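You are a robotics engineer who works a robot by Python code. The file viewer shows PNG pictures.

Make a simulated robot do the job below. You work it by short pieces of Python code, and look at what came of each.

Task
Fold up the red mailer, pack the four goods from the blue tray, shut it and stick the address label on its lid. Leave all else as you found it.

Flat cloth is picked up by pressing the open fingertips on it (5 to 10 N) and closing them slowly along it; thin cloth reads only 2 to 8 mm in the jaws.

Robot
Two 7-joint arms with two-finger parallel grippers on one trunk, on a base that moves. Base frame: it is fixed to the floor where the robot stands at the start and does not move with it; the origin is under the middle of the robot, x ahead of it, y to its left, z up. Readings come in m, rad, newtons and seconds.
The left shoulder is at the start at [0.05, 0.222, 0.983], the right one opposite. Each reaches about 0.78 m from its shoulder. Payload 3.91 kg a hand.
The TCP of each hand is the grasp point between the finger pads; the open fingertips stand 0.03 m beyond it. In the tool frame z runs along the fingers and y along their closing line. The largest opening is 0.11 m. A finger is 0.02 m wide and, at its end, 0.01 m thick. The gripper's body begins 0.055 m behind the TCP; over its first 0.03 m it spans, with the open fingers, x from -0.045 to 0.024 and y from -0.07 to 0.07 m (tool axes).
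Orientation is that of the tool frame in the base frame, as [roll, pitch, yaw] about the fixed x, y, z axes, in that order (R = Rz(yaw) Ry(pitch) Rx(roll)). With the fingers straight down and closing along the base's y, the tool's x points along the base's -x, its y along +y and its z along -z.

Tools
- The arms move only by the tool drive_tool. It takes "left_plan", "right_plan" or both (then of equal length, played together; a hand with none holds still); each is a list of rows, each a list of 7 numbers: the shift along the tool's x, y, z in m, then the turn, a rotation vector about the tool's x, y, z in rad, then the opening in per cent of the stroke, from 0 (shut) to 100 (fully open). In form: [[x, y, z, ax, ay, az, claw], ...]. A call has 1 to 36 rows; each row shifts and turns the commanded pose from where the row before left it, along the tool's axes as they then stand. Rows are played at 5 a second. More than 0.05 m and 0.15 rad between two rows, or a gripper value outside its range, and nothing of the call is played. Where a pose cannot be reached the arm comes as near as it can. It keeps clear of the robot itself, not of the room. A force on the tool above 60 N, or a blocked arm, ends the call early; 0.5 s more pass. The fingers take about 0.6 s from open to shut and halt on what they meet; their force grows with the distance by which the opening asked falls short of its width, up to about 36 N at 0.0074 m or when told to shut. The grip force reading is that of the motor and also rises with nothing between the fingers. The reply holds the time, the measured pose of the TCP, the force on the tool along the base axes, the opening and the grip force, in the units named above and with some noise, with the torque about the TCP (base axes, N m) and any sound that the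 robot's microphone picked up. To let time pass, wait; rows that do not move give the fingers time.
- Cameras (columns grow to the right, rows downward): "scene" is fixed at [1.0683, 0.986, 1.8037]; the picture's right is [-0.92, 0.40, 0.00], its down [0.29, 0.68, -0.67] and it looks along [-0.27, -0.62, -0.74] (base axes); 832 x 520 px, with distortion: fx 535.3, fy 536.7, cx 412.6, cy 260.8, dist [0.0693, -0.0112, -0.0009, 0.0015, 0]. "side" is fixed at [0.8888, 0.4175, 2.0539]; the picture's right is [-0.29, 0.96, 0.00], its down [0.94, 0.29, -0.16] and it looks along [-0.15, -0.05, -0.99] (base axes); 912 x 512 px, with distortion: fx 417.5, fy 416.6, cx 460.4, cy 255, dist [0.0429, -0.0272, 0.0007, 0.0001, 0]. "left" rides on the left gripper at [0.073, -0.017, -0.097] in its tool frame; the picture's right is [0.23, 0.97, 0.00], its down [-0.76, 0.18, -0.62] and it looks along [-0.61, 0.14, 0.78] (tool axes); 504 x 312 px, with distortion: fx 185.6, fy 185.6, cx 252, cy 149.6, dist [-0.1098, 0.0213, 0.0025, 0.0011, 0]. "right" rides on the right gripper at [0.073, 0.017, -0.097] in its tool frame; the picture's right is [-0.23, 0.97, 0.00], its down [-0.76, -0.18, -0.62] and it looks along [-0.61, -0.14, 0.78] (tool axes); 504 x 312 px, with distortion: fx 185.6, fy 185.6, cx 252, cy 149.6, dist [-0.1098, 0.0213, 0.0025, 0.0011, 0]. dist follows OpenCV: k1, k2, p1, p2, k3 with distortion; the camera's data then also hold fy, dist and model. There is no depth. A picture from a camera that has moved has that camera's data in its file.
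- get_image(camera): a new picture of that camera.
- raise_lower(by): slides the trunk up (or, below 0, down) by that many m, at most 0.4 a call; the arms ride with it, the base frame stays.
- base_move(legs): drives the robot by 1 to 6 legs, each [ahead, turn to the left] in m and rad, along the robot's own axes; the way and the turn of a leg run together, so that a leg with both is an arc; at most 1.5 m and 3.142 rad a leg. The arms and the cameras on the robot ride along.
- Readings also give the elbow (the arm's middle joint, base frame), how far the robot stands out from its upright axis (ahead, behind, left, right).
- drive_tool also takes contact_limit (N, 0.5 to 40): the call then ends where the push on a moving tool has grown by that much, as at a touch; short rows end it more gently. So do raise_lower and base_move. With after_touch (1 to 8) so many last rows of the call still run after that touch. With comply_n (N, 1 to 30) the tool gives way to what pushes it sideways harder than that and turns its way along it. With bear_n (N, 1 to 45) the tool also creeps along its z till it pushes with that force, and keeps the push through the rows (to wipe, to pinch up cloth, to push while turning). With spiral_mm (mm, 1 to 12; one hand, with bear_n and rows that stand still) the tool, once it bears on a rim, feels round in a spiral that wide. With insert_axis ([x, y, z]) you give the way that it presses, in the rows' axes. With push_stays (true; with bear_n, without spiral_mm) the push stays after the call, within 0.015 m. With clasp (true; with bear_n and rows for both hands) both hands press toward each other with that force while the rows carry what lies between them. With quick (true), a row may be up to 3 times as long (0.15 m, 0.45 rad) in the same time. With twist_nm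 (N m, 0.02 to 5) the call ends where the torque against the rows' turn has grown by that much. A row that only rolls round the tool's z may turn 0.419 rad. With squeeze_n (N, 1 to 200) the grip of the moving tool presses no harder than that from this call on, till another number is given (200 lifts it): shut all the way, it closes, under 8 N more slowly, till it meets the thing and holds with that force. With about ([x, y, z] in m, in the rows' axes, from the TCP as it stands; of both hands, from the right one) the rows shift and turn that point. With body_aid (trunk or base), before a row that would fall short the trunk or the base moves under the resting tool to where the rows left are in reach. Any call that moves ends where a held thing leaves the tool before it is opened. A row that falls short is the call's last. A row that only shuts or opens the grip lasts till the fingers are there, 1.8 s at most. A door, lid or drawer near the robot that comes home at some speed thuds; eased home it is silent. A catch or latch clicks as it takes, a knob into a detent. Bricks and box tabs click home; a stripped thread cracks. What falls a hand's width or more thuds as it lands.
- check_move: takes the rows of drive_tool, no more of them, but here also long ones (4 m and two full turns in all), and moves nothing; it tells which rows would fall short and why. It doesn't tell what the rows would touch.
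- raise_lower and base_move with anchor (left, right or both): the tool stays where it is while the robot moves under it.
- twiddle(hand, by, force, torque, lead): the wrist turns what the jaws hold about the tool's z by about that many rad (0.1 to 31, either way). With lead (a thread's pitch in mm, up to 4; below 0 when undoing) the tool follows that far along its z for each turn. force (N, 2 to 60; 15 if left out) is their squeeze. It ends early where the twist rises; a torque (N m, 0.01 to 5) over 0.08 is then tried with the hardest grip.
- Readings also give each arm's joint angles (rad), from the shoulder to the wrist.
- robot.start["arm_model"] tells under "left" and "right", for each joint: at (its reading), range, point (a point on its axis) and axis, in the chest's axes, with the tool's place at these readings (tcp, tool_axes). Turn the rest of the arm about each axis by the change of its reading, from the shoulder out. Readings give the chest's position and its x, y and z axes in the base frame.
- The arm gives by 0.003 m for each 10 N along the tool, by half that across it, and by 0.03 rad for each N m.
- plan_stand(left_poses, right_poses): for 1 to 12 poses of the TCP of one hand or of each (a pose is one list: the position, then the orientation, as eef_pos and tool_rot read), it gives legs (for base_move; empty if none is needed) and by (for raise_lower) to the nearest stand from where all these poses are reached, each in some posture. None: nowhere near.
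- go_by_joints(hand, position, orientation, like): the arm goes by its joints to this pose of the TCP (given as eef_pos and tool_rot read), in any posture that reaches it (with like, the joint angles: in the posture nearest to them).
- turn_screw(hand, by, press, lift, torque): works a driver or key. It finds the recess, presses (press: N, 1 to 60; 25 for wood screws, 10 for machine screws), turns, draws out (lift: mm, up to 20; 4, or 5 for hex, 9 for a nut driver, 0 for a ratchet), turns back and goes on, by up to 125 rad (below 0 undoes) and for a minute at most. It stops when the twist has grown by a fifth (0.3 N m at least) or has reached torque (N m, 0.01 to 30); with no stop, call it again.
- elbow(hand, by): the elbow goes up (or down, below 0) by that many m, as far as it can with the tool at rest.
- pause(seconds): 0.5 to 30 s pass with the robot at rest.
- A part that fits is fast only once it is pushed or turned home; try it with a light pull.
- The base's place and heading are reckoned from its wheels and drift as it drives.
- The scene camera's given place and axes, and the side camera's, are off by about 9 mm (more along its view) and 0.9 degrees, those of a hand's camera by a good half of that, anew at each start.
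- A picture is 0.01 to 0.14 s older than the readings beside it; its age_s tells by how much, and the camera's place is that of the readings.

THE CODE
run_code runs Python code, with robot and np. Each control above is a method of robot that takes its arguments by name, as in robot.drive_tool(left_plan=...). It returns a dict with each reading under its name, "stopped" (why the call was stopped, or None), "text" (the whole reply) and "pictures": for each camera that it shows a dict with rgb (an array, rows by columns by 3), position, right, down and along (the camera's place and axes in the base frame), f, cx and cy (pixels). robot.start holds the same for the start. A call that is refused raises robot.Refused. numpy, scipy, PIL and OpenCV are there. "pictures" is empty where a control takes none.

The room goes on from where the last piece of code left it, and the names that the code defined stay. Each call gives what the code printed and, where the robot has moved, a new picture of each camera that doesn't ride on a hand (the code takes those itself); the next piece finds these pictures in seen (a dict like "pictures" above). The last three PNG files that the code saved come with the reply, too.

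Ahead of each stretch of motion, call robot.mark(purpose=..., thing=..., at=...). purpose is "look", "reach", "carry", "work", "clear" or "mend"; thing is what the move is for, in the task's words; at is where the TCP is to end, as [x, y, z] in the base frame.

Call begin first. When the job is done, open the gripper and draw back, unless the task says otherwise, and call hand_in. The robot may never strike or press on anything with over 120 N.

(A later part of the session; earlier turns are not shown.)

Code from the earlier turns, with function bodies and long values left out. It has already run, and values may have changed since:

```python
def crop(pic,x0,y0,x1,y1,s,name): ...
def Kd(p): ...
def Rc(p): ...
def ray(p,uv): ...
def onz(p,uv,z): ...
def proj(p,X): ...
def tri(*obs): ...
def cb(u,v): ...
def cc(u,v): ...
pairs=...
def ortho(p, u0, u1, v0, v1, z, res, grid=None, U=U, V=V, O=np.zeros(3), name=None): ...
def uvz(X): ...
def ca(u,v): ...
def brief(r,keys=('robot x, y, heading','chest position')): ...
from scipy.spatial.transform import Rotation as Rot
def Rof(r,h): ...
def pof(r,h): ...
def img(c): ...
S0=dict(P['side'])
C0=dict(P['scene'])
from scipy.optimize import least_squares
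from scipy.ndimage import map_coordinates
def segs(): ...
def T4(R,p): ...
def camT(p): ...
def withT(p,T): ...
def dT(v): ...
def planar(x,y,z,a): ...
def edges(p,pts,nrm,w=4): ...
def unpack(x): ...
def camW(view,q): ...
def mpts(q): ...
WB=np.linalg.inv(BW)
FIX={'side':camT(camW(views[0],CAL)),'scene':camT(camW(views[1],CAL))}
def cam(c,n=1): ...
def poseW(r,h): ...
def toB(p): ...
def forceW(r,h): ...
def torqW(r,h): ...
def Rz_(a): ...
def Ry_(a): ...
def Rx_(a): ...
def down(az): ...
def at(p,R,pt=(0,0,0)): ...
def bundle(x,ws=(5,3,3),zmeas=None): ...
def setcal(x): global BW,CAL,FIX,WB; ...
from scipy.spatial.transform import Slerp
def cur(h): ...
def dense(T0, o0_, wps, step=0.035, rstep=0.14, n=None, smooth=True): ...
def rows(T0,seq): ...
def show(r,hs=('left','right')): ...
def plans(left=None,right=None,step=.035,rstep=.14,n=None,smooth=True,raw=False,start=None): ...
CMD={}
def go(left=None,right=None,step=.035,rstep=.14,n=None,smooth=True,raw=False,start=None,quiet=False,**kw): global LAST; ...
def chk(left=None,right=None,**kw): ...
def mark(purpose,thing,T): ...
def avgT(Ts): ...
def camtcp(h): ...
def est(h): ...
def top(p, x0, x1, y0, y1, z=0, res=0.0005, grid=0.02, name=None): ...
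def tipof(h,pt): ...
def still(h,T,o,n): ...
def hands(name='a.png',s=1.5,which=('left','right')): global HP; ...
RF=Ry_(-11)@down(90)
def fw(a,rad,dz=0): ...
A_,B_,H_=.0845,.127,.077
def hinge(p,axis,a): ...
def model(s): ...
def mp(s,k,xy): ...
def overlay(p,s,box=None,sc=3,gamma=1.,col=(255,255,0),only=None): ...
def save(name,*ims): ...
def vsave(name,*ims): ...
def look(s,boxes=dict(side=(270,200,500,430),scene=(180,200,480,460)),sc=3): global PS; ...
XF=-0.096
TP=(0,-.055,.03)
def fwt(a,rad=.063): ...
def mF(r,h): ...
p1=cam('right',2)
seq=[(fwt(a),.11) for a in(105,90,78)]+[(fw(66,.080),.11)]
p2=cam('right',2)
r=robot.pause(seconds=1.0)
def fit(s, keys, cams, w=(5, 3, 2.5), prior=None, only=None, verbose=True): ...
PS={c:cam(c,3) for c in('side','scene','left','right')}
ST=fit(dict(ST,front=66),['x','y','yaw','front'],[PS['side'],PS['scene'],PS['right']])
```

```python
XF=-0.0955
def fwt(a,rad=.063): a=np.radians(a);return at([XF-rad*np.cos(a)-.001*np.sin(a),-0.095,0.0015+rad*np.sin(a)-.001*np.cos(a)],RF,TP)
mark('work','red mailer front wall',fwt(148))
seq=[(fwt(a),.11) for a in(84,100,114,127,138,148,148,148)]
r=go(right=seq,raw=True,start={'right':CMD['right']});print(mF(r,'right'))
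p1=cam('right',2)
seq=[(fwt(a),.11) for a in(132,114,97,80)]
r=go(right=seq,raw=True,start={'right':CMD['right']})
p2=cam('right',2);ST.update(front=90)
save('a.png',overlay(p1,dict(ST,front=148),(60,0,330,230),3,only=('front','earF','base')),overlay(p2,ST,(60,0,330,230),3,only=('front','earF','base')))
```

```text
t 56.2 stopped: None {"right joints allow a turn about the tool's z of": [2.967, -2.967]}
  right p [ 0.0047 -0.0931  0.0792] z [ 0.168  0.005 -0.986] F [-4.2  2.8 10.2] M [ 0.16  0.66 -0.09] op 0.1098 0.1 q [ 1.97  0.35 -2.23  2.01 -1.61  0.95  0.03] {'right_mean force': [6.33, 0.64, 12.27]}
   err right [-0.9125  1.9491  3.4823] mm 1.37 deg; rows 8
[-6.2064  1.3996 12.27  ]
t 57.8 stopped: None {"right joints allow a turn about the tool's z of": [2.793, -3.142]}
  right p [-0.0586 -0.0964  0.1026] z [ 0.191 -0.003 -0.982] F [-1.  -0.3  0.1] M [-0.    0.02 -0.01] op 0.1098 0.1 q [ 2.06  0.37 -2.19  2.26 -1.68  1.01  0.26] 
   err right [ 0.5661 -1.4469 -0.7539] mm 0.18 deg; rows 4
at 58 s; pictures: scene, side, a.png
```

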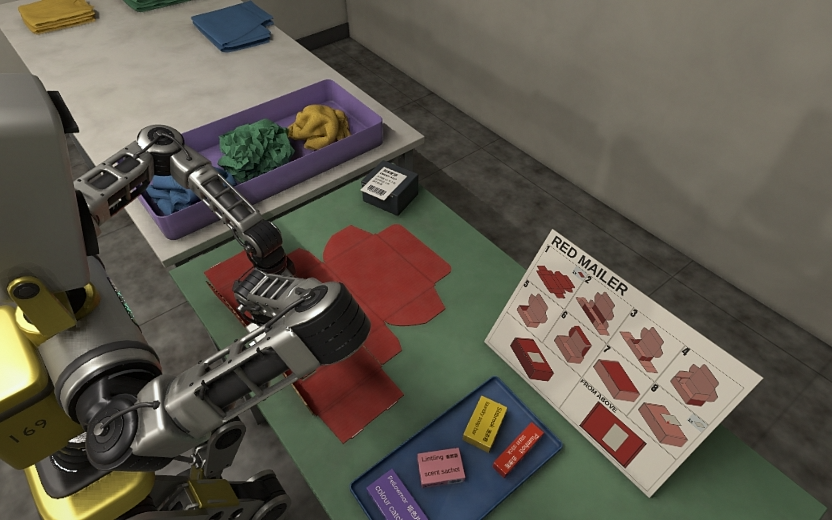

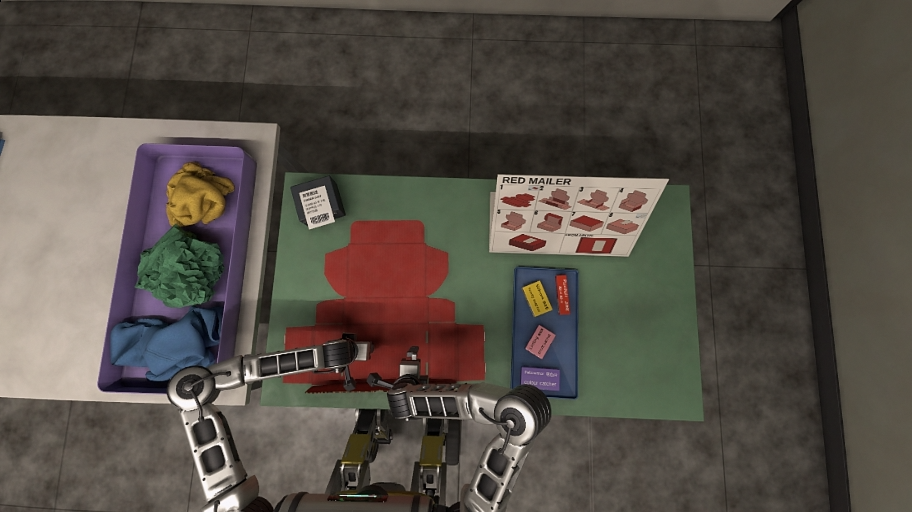

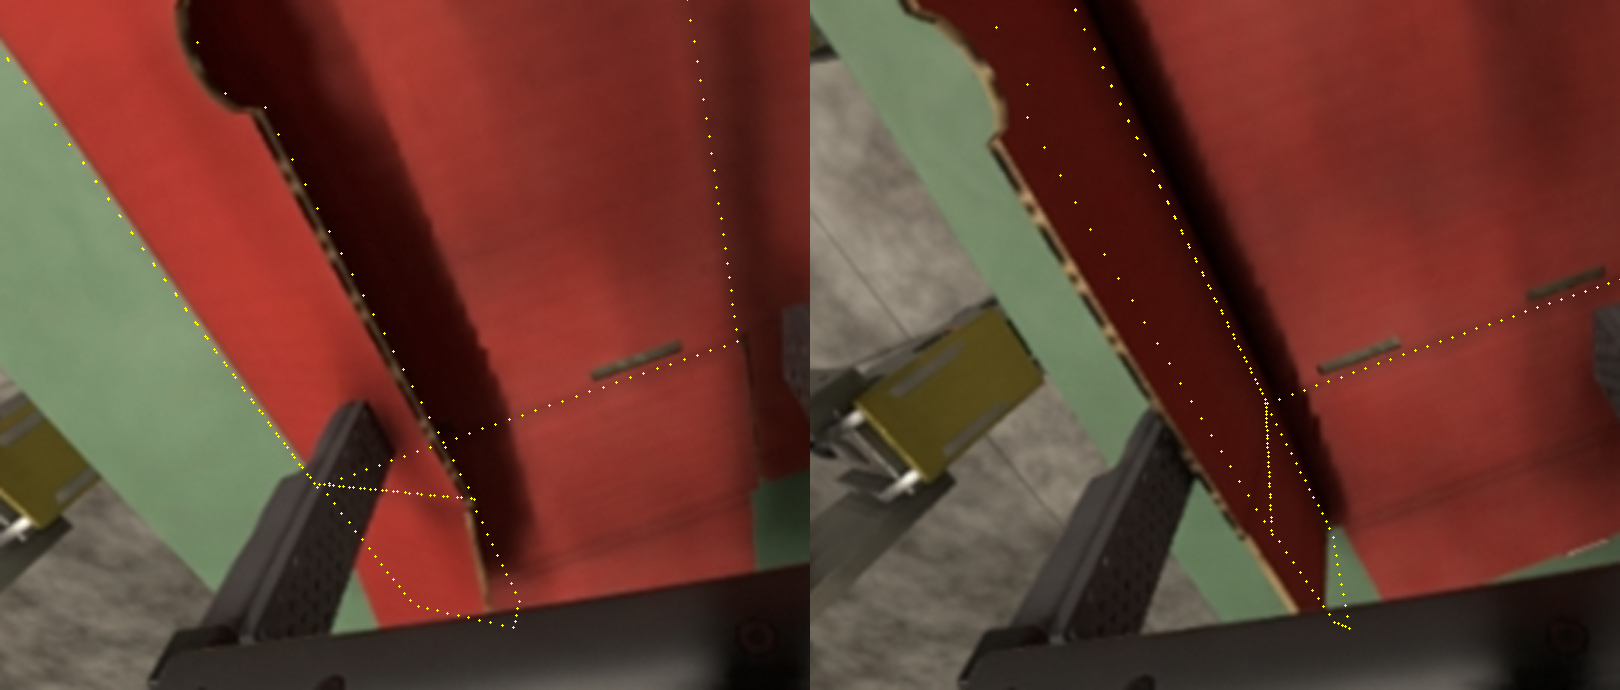

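```python
r=robot.pause(seconds=2.0);LAST=r;print(mF(r,'right'),torqW(r,'right'))
PS={c:cam(c,3) for c in('side','scene','left','right')}
ST=fit(dict(ST,front=80),['x','y','yaw','front'],[PS['side'],PS['scene'],PS['right']])
print(fit(dict(ST,front=143),['front'],[p1])['front'])
```

```text
[-0.6956  0.0954 -0.11  ] [0.0032 0.0095 0.01  ]
[238, 238, 76] {'x': (-0.0149, 0.0001), 'y': (-0.0023, 0.0001), 'yaw': (2.5155, 0.0282), 'front': (79.8772, 0.5871)}
[104] {'front': (143.0, 14.9925)}
143.0
at 60 s; pictures: scene, side
```

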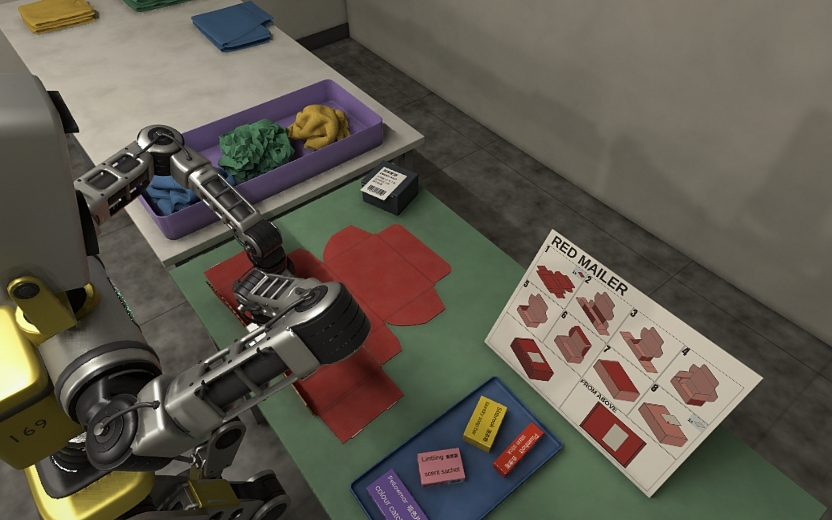

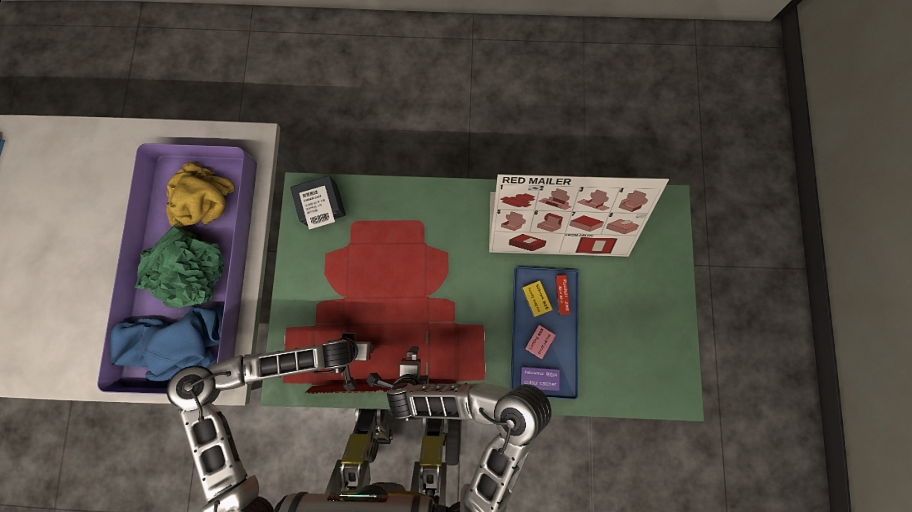

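```python
def mom(r):
    F=mF(r,'right');t=tipof('right',TP);d=t-np.array([XF,0,.0015]);return round(np.degrees(np.arctan2(d[2],-d[0])),1),round(float(F[2]*d[0]-F[0]*d[2]),3),F.round(2)
def hold(s):
    global LAST
    LAST=robot.pause(seconds=s);return LAST
r=go(right=[(fwt(a),.11) for a in(95,110)],raw=True,start={'right':CMD['right']},quiet=True);print(mom(hold(.8)))
r=go(right=[(fwt(a),.11) for a in(123,136)],raw=True,start={'right':CMD['right']},quiet=True)
for s_ in(.8,1.5,2.5): print(mom(hold(s_)))
```

```text
(np.float64(111.6), 0.092, array([-1.43,  0.83,  0.4 ]))
(np.float64(135.3), 0.27, array([-4.02,  0.77,  2.  ]))
(np.float64(135.3), 0.254, array([-3.8 ,  0.94,  1.86]))
(np.float64(135.3), 0.251, array([-3.72,  0.74,  1.87]))
at 67 s; pictures: scene, side
```

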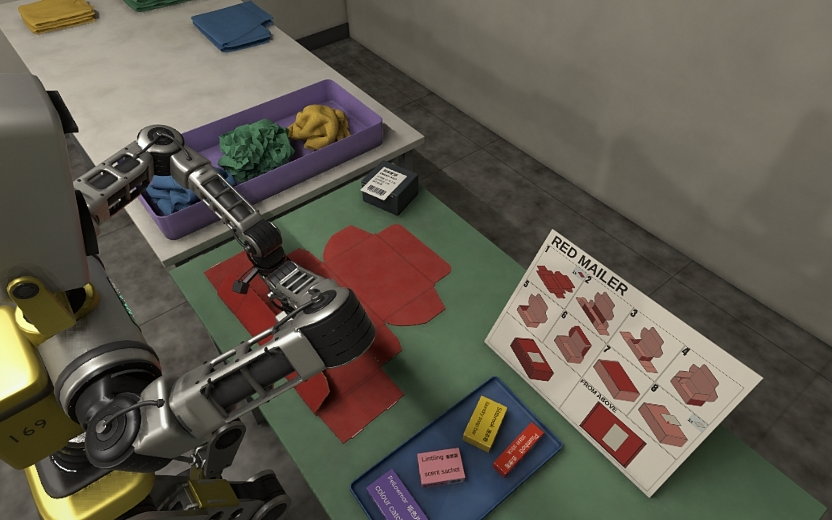

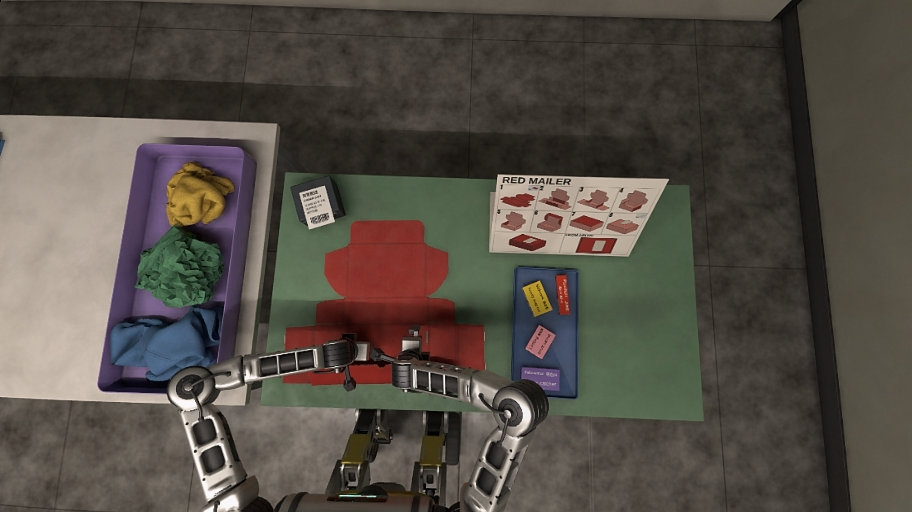

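```python
for aa in((128,120),(110,100),(90,82)):
    r=go(right=[(fwt(a),.11) for a in aa],raw=True,start={'right':CMD['right']},quiet=True);print(mom(hold(1.)))
mark('clear','red mailer front wall',fw(45,.085))
r=go(right=[(fw(70,.079),.11),(fw(57,.081),.11),(fw(45,.085),.11)],raw=True,start={'right':CMD['right']},quiet=True);print(mom(hold(1.)))
PS={c:cam(c,3) for c in('side','scene','left','right')}
for a0 in(45,55): ST=fit(dict(ST,front=a0),['front'],[PS['side'],PS['scene'],PS['right']])
save('a.png',overlay(PS['right'],ST,(60,0,330,230),3,only=('front','earF','base')))
```

```text
(np.float64(119.5), 0.098, array([-1.16, -0.29,  1.09]))
(np.float64(99.4), 0.089, array([-1.53, -0.09, -0.57]))
(np.float64(80.8), 0.011, array([-0.14,  0.22, -0.29]))
(np.float64(39.7), 0.003, array([ 0.02, -0.12, -0.07]))
[239, 229, 57] {'front': (48.6418, 1.2565)}
[243, 231, 58] {'front': (67.9489, 1.2203)}
at 74 s; pictures: scene, side, a.png
```

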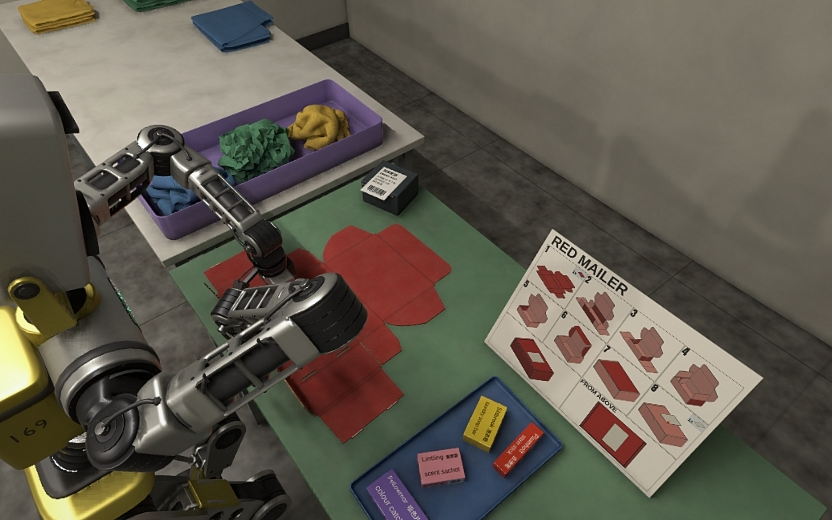

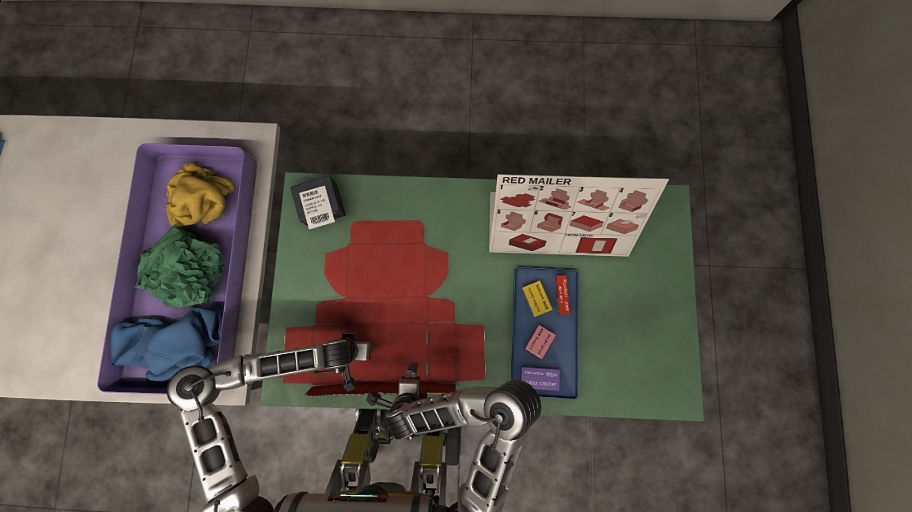

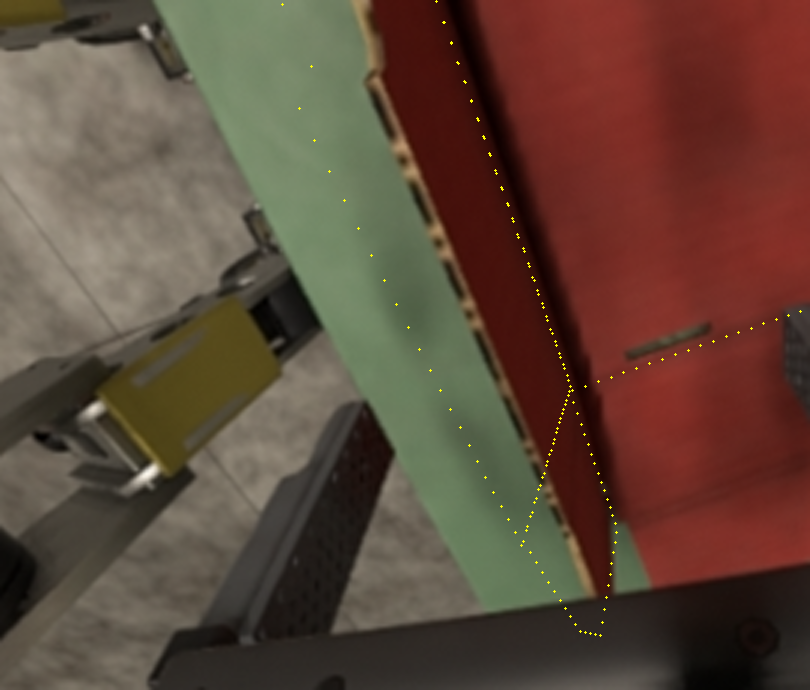

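```python
def angle_from_px(p,uv,s,key,panel,line,rng):
    # find the fold angle at which the model line (two flat points on a panel) passes through the pixels uv
    best=[]
    for a in np.arange(*rng,.25):
        t=dict(s,**{key:a});Q=proj(p,np.linspace(mp(t,panel,line[0]),mp(t,panel,line[1]),200))
        best.append((sum(np.linalg.norm(Q-np.array(u),axis=1).min() for u in uv)/len(uv),a))
    return min(best)
f=lambda u,v:(60+(u+.5)/3-.5,(v+.5)/3-.5)
print(angle_from_px(PS['right'],[f(375,80),f(436,232),f(510,420)],ST,'front','front',[(-.1615,0),(-.1615,-.125)],(60,100)))
ST=fit(dict(ST,front=78),['front'],[PS['side'],PS['scene'],PS['right']])
```

```text
(np.float64(1.2685874559755073), np.float64(78.75))
[256, 229, 81] {'front': (78.1865, 0.1948)}
at 74 s; pictures: none, as the robot has not moved
```

```python
S0w=withT(S0,FIX['side']);C0w=withT(C0,FIX['scene'])
save('a.png',overlay(S0w,None,(90,110,360,420),3),overlay(C0w,None,(100,60,440,280),2.6))
for h in('left','right'): print(h,'elbow',(WB@np.r_[LAST[h+'_elbow'],1])[:3])
for k,(a,b) in pairs.items():
    if k.startswith('lab'): print(k,*tri((S0w,cb(*a)),(C0w,cc(*b))))
```

```text
left elbow [-0.0723  0.3405  0.3191]
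right elbow [-0.0714 -0.315   0.449 ]
lab1 [0.4385 0.2622 0.0729] 0.0009920241407119588
lab2 [0.462  0.1892 0.075 ] 0.0007491636591946517
lab3 [0.3554 0.1514 0.0729] 6.18382521866452e-05
lab4 [0.3309 0.2257 0.0682] 0.00011482412712413253
at 74 s; pictures: a.png
```

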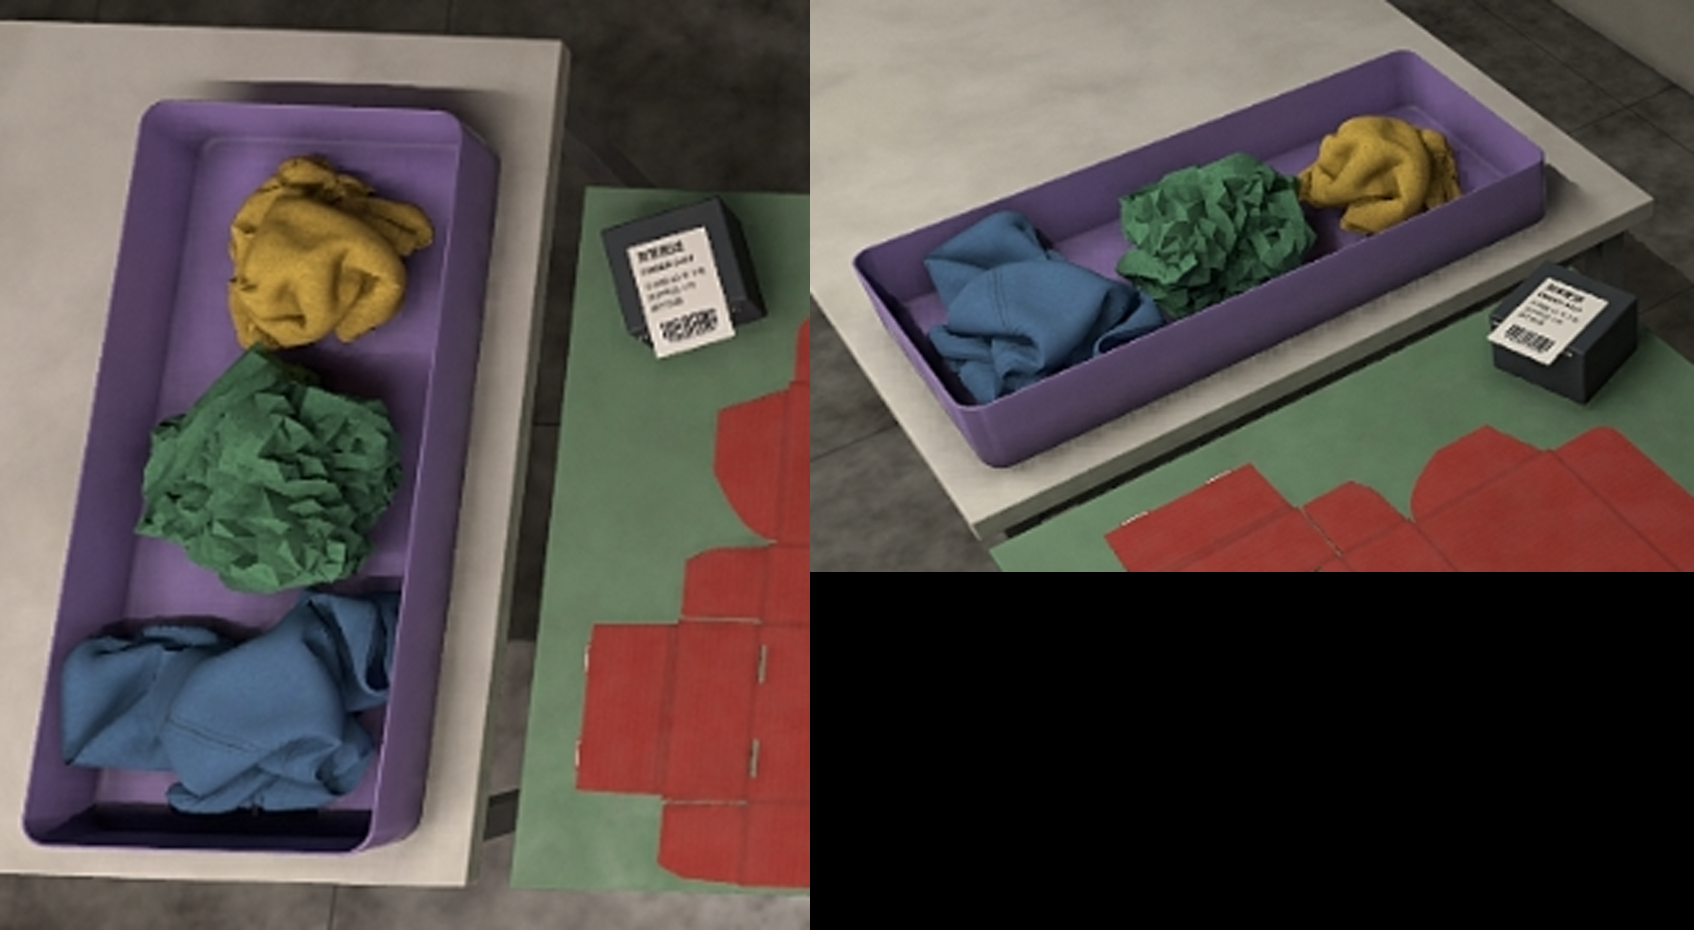

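```python
fa=lambda u,v:(90+(u+.5)/3-.5,110+(v+.5)/3-.5);fb=lambda u,v:(100+(u-810+.5)/2.6-.5,60+(v+.5)/2.6-.5)
for n,a,b in[('bin rim far',(455,119),(1541,155)),('bin rim near',(365,848),(968,406)),('white far',(560,41),(1652,199)),('white near',(467,885),(975,526)),('disp top near-right',(752,305),(1583,357)),('disp top far-right',(716,199),(1637,294)),('disp top far-left',(602,230),(1548,262))]:
    print(n,*tri((S0w,fa(*a)),(C0w,fb(*b))))
for n,a,b in[('cardTL',(498,174),ca(331,56)),('cardBL',(489,252),ca(57,508))]: print(n,*tri((S0w,a),(C0w,b)))
```

```text
bin rim far [0.556  0.4329 0.0861] 0.0007480924415231463
bin rim near [-0.1207  0.429   0.089 ] 0.0006059788772893457
white far [ 0.6828  0.3823 -0.0017] 0.0004929762713644295
white near [-0.1676  0.3818 -0.0065] 0.0015085050645764842
disp top near-right [0.3858 0.1365 0.0763] 0.0011138340410054089
disp top far-right [0.4904 0.1791 0.0766] 0.0012161560700330984
disp top far-left [0.457  0.2897 0.0675] 0.00027515701119411616
cardTL [ 0.4455 -0.2978  0.2602] 0.0009062179143062214
cardBL [ 0.2933 -0.2988  0.0028] 3.272772420720432e-05
at 74 s; pictures: none, as the robot has not moved
```

```python
def onpanel(s,k,xy,R,pt=(0,0,.03)): return at(mp(s,k,xy),R,pt)
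RP=Rz_(ST['yaw'])@Ry_(-(90-ST['front']))@down(90)
G=onpanel(ST,'front',(-A_-.033,-.08),RP)
mark('reach','red mailer front wall',G)
Gup=G.copy();Gup[:3,3]+=-.006*RP[:,2]
r=go(right=[(G,.035)],start={'right':CMD['right']},step=.02,n=4)
r=go(right=[(G,0)],raw=True,start={'right':G})
def rodL(incl,yaw): return Rz_(yaw)@Rx_(-(90-incl))@down(-90)
def rodR(incl,yaw): return Rz_(-yaw)@Rx_(90-incl)@down(90)
TIP=(0,0,.03)
print(rodL(27,30))
L1=at([0.0,0.085,0.05],down(185),TIP)
L3=at([0.15,0.225,0.04],rodL(27,30),TIP)
Rm=Slerp([0,1],Rot.from_matrix([L1[:3,:3],L3[:3,:3]]))(.55).as_matrix()
L2=at([0.09,0.19,0.10],Rm,TIP)
chk(left=[(L1,.06),(L2,.02),(L3,0),(at([0.205,0.125,0.016],rodL(27,30),TIP),0)])
```

```text
t 75.6 stopped: None {"right joints allow a turn about the tool's z of": [2.967, -4.014]}
  right p [-0.1071 -0.0844  0.0626] z [ 0.203  0.009 -0.979] F [ 0.1 -0.  -0.1] M [ 0.   -0.02 -0.01] op 0.0347 0.1 q [ 1.96  0.24 -2.23  2.37 -1.92  1.01  0.55] 
   err right [ 1.6424  2.1122 -0.607 ] mm 0.27 deg; rows 4
t 76.1 stopped: None {"right joints allow a turn about the tool's z of": [2.967, -4.014]}
  right p [-0.1084 -0.0858  0.0608] z [ 0.204  0.008 -0.979] F [-0.7  0.7 -0.1] M [-0.03  0.07 -0.1 ] op 0.0025 36.1 q [ 1.96  0.24 -2.23  2.37 -1.92  1.01  0.55] {'right_mean force': [0.88, 0.22, -0.05]}
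   err right [ 0.3131  0.6586 -2.407 ] mm 0.1 deg; rows 1
[[ 0.227  -0.866   0.4455]
 [-0.3932 -0.5    -0.7716]
 [ 0.891   0.     -0.454 ]]
21 rows: every row is in reach
at 76 s; pictures: scene, side
```

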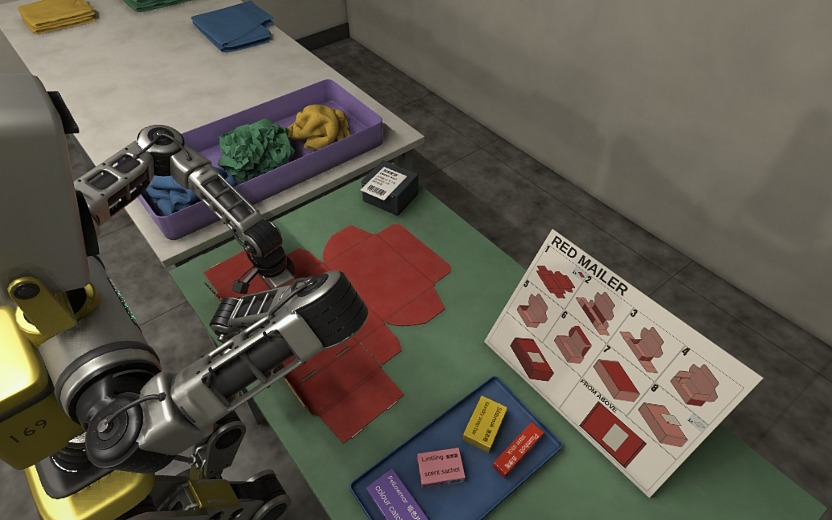

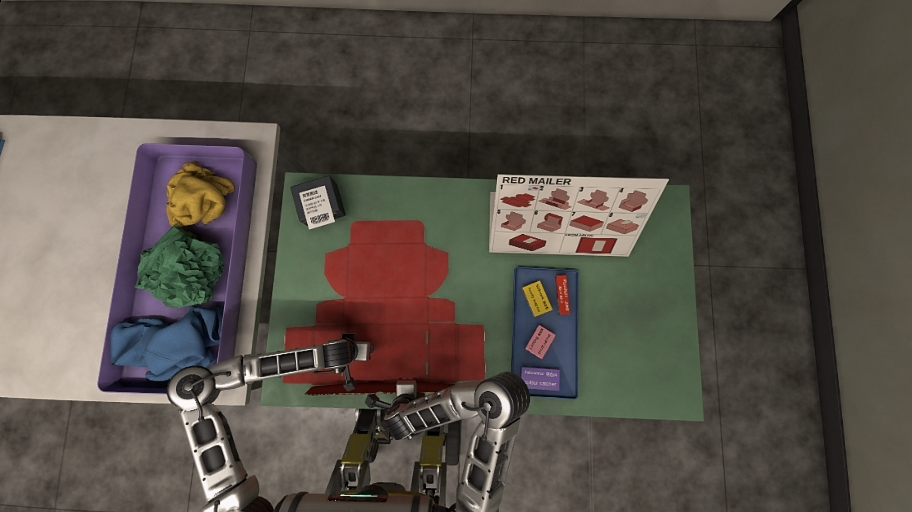

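```python
def settle(s):
    s=dict(s,z=0);zs=[(T@np.array([*q,0,1]))[2] for k,(T,P_) in model(s).items() for q in P_];s['z']=.0015-min(zs);return s
GO=np.linalg.inv(model(ST)['front'][0])@G     # grip pose in the front wall's frame
def gripF(s): return model(s)['front'][0]@GO
S1=settle(dict(ST,x=-.052,y=-.018,yaw=0,pitch=9,roll=7));print(S1,mp(S1,'wingL',(.25,.1855)),mp(S1,'inR',(.078,-.289)),mp(S1,'inL',(.078,.289)),gripF(S1)[:3,3],gripF(S1)[:3,2])
L3=at([0.19,0.205,0.03],rodL(34,15),TIP)
Rm=Slerp([0,1],Rot.from_matrix([L1[:3,:3],L3[:3,:3]]))(.6).as_matrix()
L2=at([0.12,0.17,0.09],Rm,TIP)
sl=dense(est('left'),.07,[(L1,.06),(L2,.02),(L3,0)],step=.03,rstep=.135);N=len(sl)
Sm=settle(dict(ST,x=-.025,y=-.006,yaw=1.5,pitch=4,roll=3))
sr=[(G,0)]*(N-4)+dense(G,0,[(gripF(Sm),0),(gripF(S1),0)],n=9);sl=sl+[sl[-1]]*(len(sr)-N)
st={'left':est('left'),'right':G}
chk(left=sl,right=sr,raw=True,start=st)
```

```text
{'x': -0.052, 'y': -0.018, 'yaw': 0, 'front': 78.18645368009908, 'pitch': 9, 'roll': 7, 'z': np.float64(0.07435822022343638)} [0.1985 0.1661 0.0591] [ 0.0195 -0.3048  0.0289] [0.0305 0.2688 0.0984] [-0.1401 -0.1049  0.1419] [ 0.0502  0.1193 -0.9916]
21 rows: every row is in reach
at 76 s; pictures: scene, side
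```

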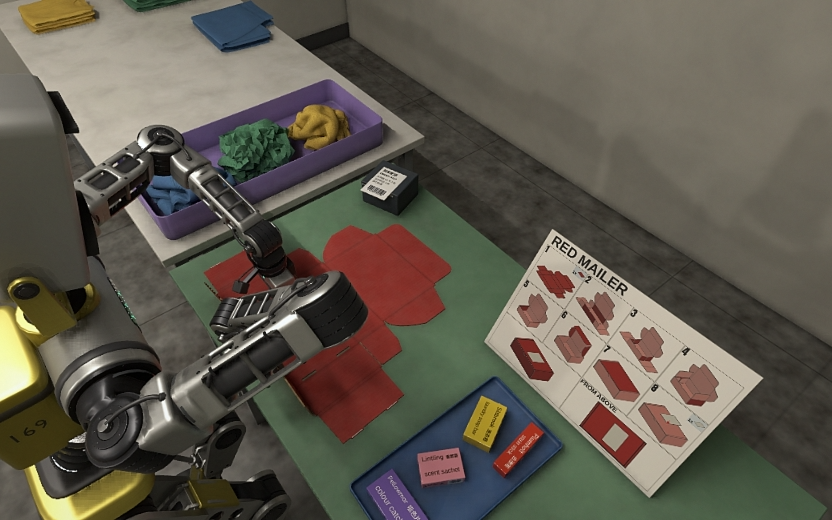

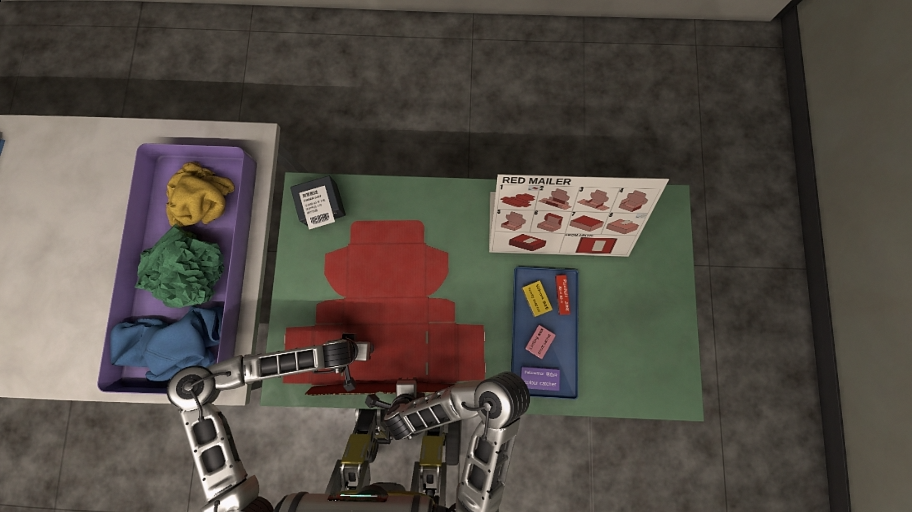

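```python
mark('reach','red mailer lid',L3)
r=go(left=sl,right=sr,raw=True,start=st)
def elb(): print({h:(WB@np.r_[LAST[h+'_elbow'],1])[:3].round(3) for h in('left','right')})
elb()
PS={c:cam(c,3) for c in('side','scene','left','right')}
save('a.png',overlay(PS['left'],S1,None,2),overlay(PS['scene'],S1,(190,190,470,450),2.4))
```

```text
t 81.2 stopped: None {"left joints allow a turn about the tool's z of": [1.396, -5.061], "right joints allow a turn about the tool's z of": [3.491, -3.316]}
  left p [0.1797 0.2331 0.0371] z [ 0.201 -0.804 -0.559] F [-0.2 -0.   0.6] M [-0.   -0.01 -0.01] op 0.0003 27.8 q [ 1.18  0.78 -1.52  0.9  -0.58  1.08 -1.66] 
  right p [-0.1392 -0.1024  0.1405] z [ 0.05   0.116 -0.992] F [-0.3  0.6 -0.2] M [-0.08 -0.05  0.04] op 0.0025 36.3 q [ 2.15  0.52 -2.09  2.51 -1.5   0.97  0.31] 
   err left [-3.8982  4.1003 -9.7172] mm 0.95 deg; rows 21
   err right [ 0.9129  2.5285 -1.4589] mm 0.25 deg; rows 21
{'left': array([-0.131,  0.398,  0.242]), 'right': array([-0.109, -0.377,  0.467])}
at 81 s; pictures: scene, side, a.png
```

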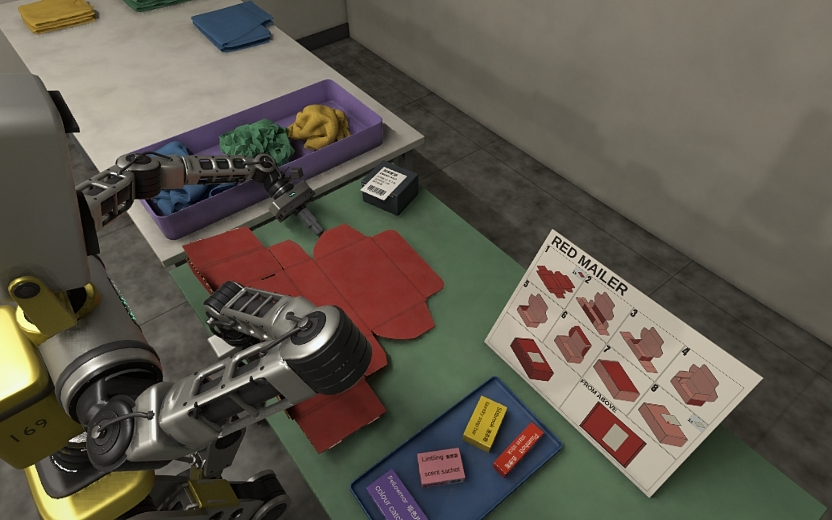

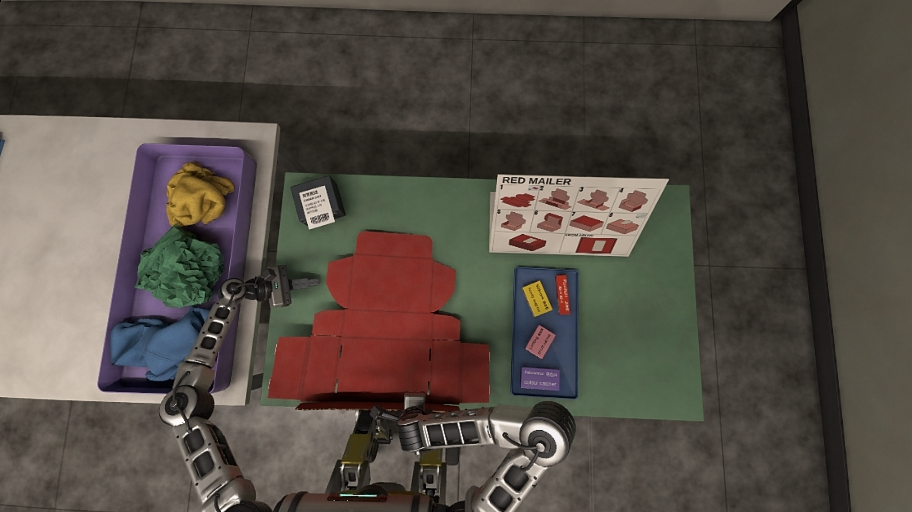

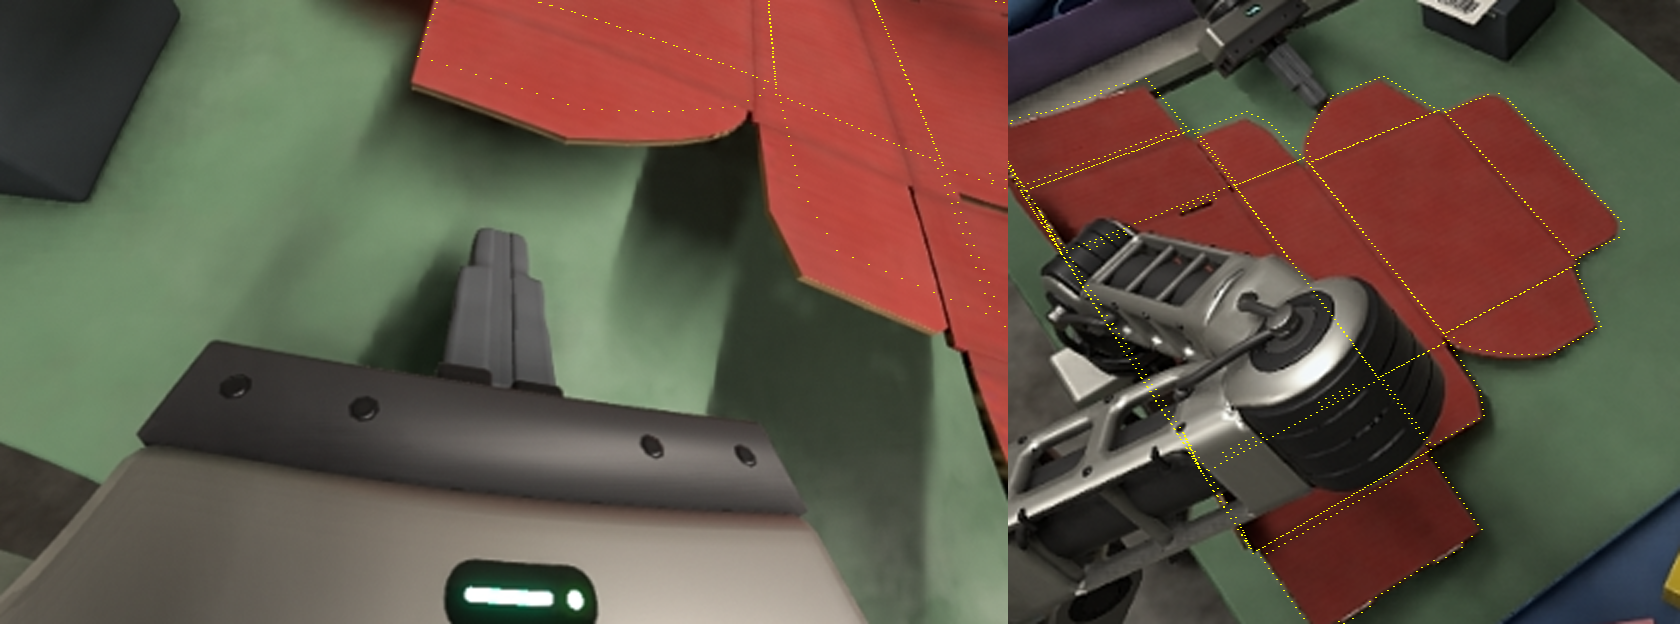

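```python
S1f=fit(dict(S1,z=S1['z']-.003,pitch=10.5,back=2),['x','y','z','yaw','pitch','roll','back','lid','outL','outR'],[PS[c] for c in('side','scene','left')],w=(6,4,3))
print(mp(S1f,'wingL',(.25,.1855)),mp(S1f,'earBL',(.143,.2048)),mp(S1f,'wingL',(.25,.117)))
L4=at([0.200,0.119,0.0135],rodL(26,15),TIP)
L35=at([0.190,0.18,0.0150],rodL(29,15),TIP)
mark('reach','red mailer lid',L4)
r=go(left=[(L35,0),(L4,0)],start={'left':est('left')},step=.02);elb()
hands(which=('left',),s=1.5)
```

```text
[230, 252, 13] {'x': (-0.0539, 0.0002), 'y': (-0.0144, 0.0002), 'z': (0.0592, 0.0007), 'yaw': (0.1288, 0.0439), 'pitch': (7.1075, 0.2113), 'roll': (6.8453, 0.1044), 'back': (-1.507, 0.8172), 'lid': (1.9005, 0.8021), 'outL': (1.5369, 0.5138), 'outR': (3.3453, 0.4935)}
[0.1963 0.1705 0.0503] [0.0904 0.1894 0.0657] [0.1954 0.1025 0.0422]
t 82.6 stopped: None {"left joints allow a turn about the tool's z of": [1.396, -5.236]}
  left p [0.1923 0.1406 0.0263] z [ 0.235 -0.866 -0.442] F [ 0.8  0.7 -0.6] M [-0.03  0.02 -0.02] op 0.0003 27.8 q [ 1.09  0.65 -1.44  0.94 -0.53  0.92 -1.68] 
   err left [-0.7502 -4.4911 -0.3925] mm 0.3 deg; rows 5
{'left': array([-0.116,  0.367,  0.213]), 'right': array([-0.108, -0.376,  0.466])}
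at 83 s; pictures: scene, side, a.png
```

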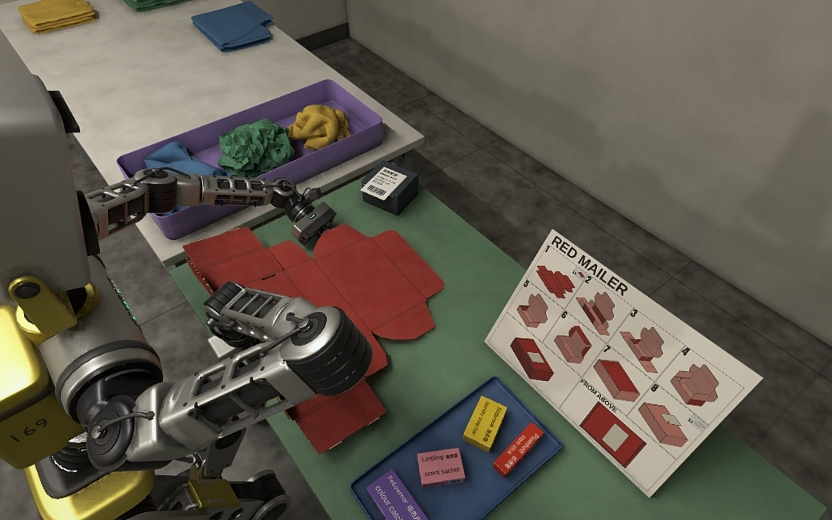

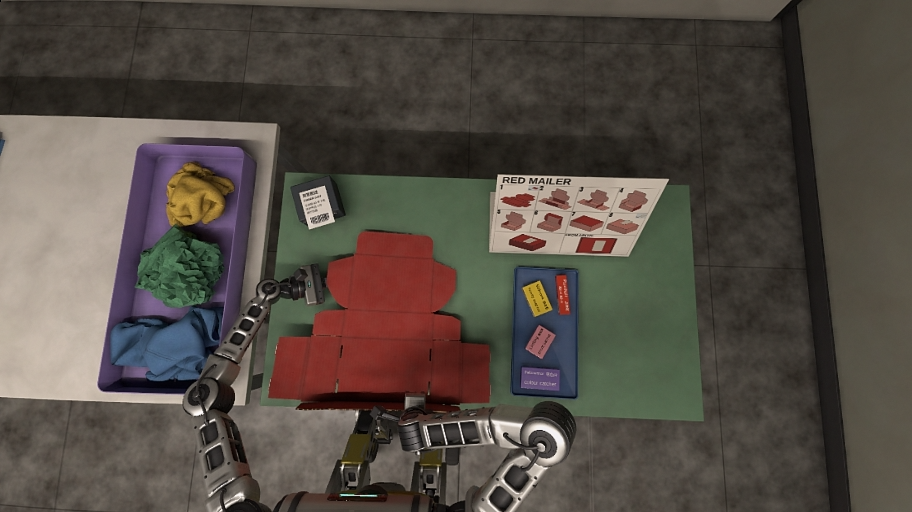

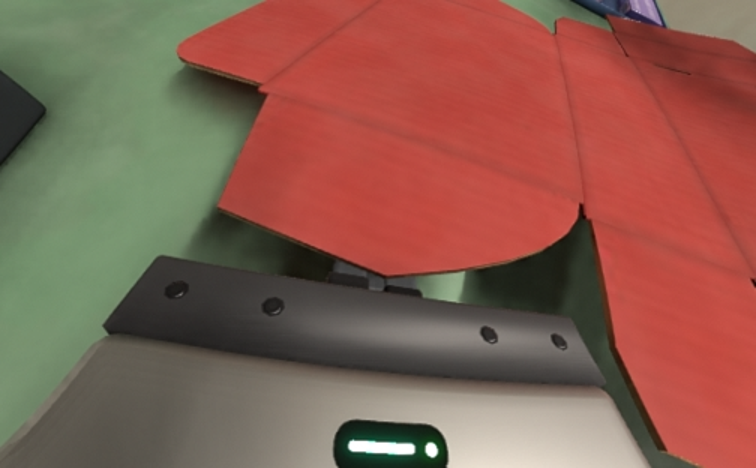

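```python
PS={c:cam(c,3) for c in('side','scene','left','right')}
S1f=fit(dict(S1f),['x','y','z','yaw','pitch','roll','back','lid','outL','outR','front'],[PS[c] for c in('side','scene','left','right')],w=(6,4,3))
save('a.png',overlay(PS['right'],S1f,None,2),overlay(PS['scene'],S1f,(170,200,470,460),2.4))
print(np.linalg.inv(model(S1f)['front'][0])@est('right'),GO)
```

```text
[221, 235, 49, 47] {'x': (-0.0534, 0.0002), 'y': (-0.0164, 0.0002), 'z': (0.0641, 0.0009), 'yaw': (0.532, 0.0505), 'pitch': (11.1313, 0.3279), 'roll': (7.1363, 0.0907), 'back': (4.6775, 0.9773), 'lid': (-0.4874, 0.9666), 'outL': (0.6838, 0.5034), 'outR': (2.4562, 0.4494), 'front': (70.6854, 0.7019)}
[[ 0.005   0.0934  0.9956 -0.1517]
 [ 1.     -0.0012 -0.0049 -0.0796]
 [ 0.0007  0.9956 -0.0934  0.0069]
 [ 0.      0.      0.      1.    ]] [[-0.      0.      1.     -0.1475]
 [ 1.     -0.     -0.     -0.08  ]
 [ 0.      1.     -0.      0.    ]
 [ 0.      0.      0.      1.    ]]
at 83 s; pictures: a.png
```

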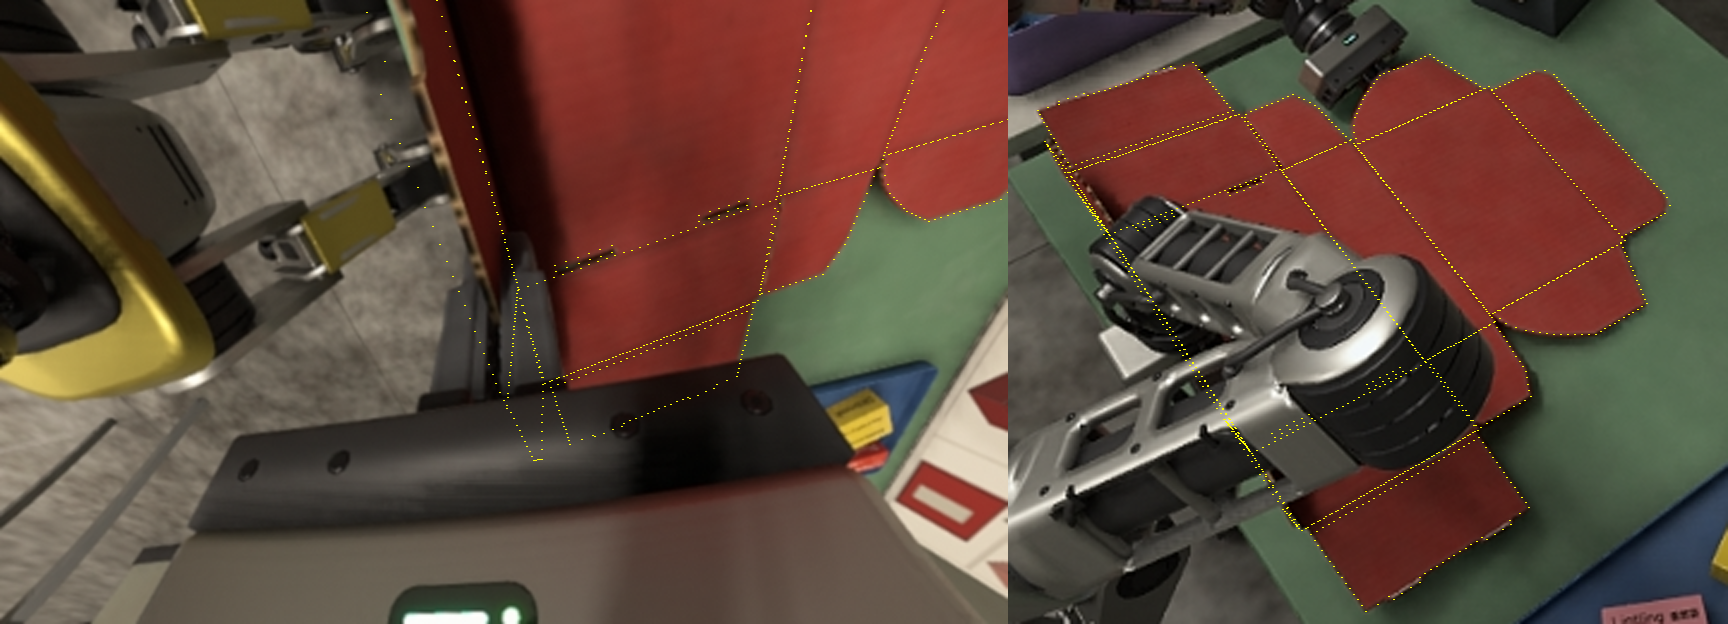

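```python
S2=dict(x=-.052,y=-.016,yaw=0,front=80)
G2=gripF(S2);mark('carry','red mailer',G2)
r=go(right=[(G2,0)],start={'right':CMD['right']},step=.02)
def back(T,d): T=T.copy();T[:3,3]-=d*T[:3,2];return T
RH=down(90)
H1=at([-0.125,-0.075,0.095],Ry_(-4)@down(90),TIP);H2=at([-0.076,-0.02,0.075],RH,TIP);H3=at([-0.076,-0.02,0.03],RH,TIP)
mark('reach','red mailer base',at([-0.076,-0.02,0.003],RH,TIP))
r=go(right=[(back(G2,.004),.025)],raw=True,start={'right':G2},quiet=True)
r=go(right=[(back(G2,.05),.025),(H1,.03),(at([-0.09,-0.04,0.095],RH,TIP),.055),(H2,.07),(H3,.07)],start={'right':CMD['right']},step=.03)
PS={c:cam(c,3) for c in('side','scene','left','right')}
S2f=fit(dict(S2,pitch=-8,z=.012,front=80),['x','y','z','yaw','pitch','roll','back','wingL'],[PS[c] for c in('side','scene','left','right')],w=(6,4,3))
save('a.png',overlay(PS['right'],S2f,None,1.7),overlay(PS['left'],S2f,None,1.7))
```

```text
t 83.7 stopped: None {"right joints allow a turn about the tool's z of": [2.793, -3.142]}
  right p [-0.1482 -0.0968  0.0633] z [ 0.18  -0.003 -0.984] F [1.  0.2 2.6] M [ 0.03 -0.1  -0.24] op 0.0025 35.8 q [ 1.96  0.21 -2.24  2.49 -1.97  1.04  0.76] 
   err right [-0.8044 -0.8491 -0.2843] mm 0.71 deg; rows 4
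t 85.1 stopped: None {'right hand out of reach, approached as far as the arm can': 'row 1 (row 1: joint 4 at its end (1 is at the shoulder); short by 0.018 m and 0.0 rad)', "right joints allow a turn about the tool's z of": [2.443, -4.189]}
  right p [-0.1501 -0.0964  0.0801] z [ 0.172 -0.008 -0.985] F [-0.6 -0.3 -0.2] M [0.   0.03 0.01] op 0.0245 0.0 q [ 2.01  0.22 -2.19  2.51 -1.87  1.04  0.72] 
   err right [-74.1097 -76.4365  20.0586] mm 9.9 deg; rows 8
[171, 188, 123, 14] {'x': (-0.0542, 0.0002), 'y': (-0.0186, 0.0003), 'z': (0.0289, 0.0003), 'yaw': (-0.9111, 0.056), 'pitch': (-1.1305, 0.323), 'roll': (1.652, 0.0829), 'back': (1.7672, 0.436), 'wingL': (7.8101, 0.867)}
at 85 s; pictures: scene, side, a.png
```

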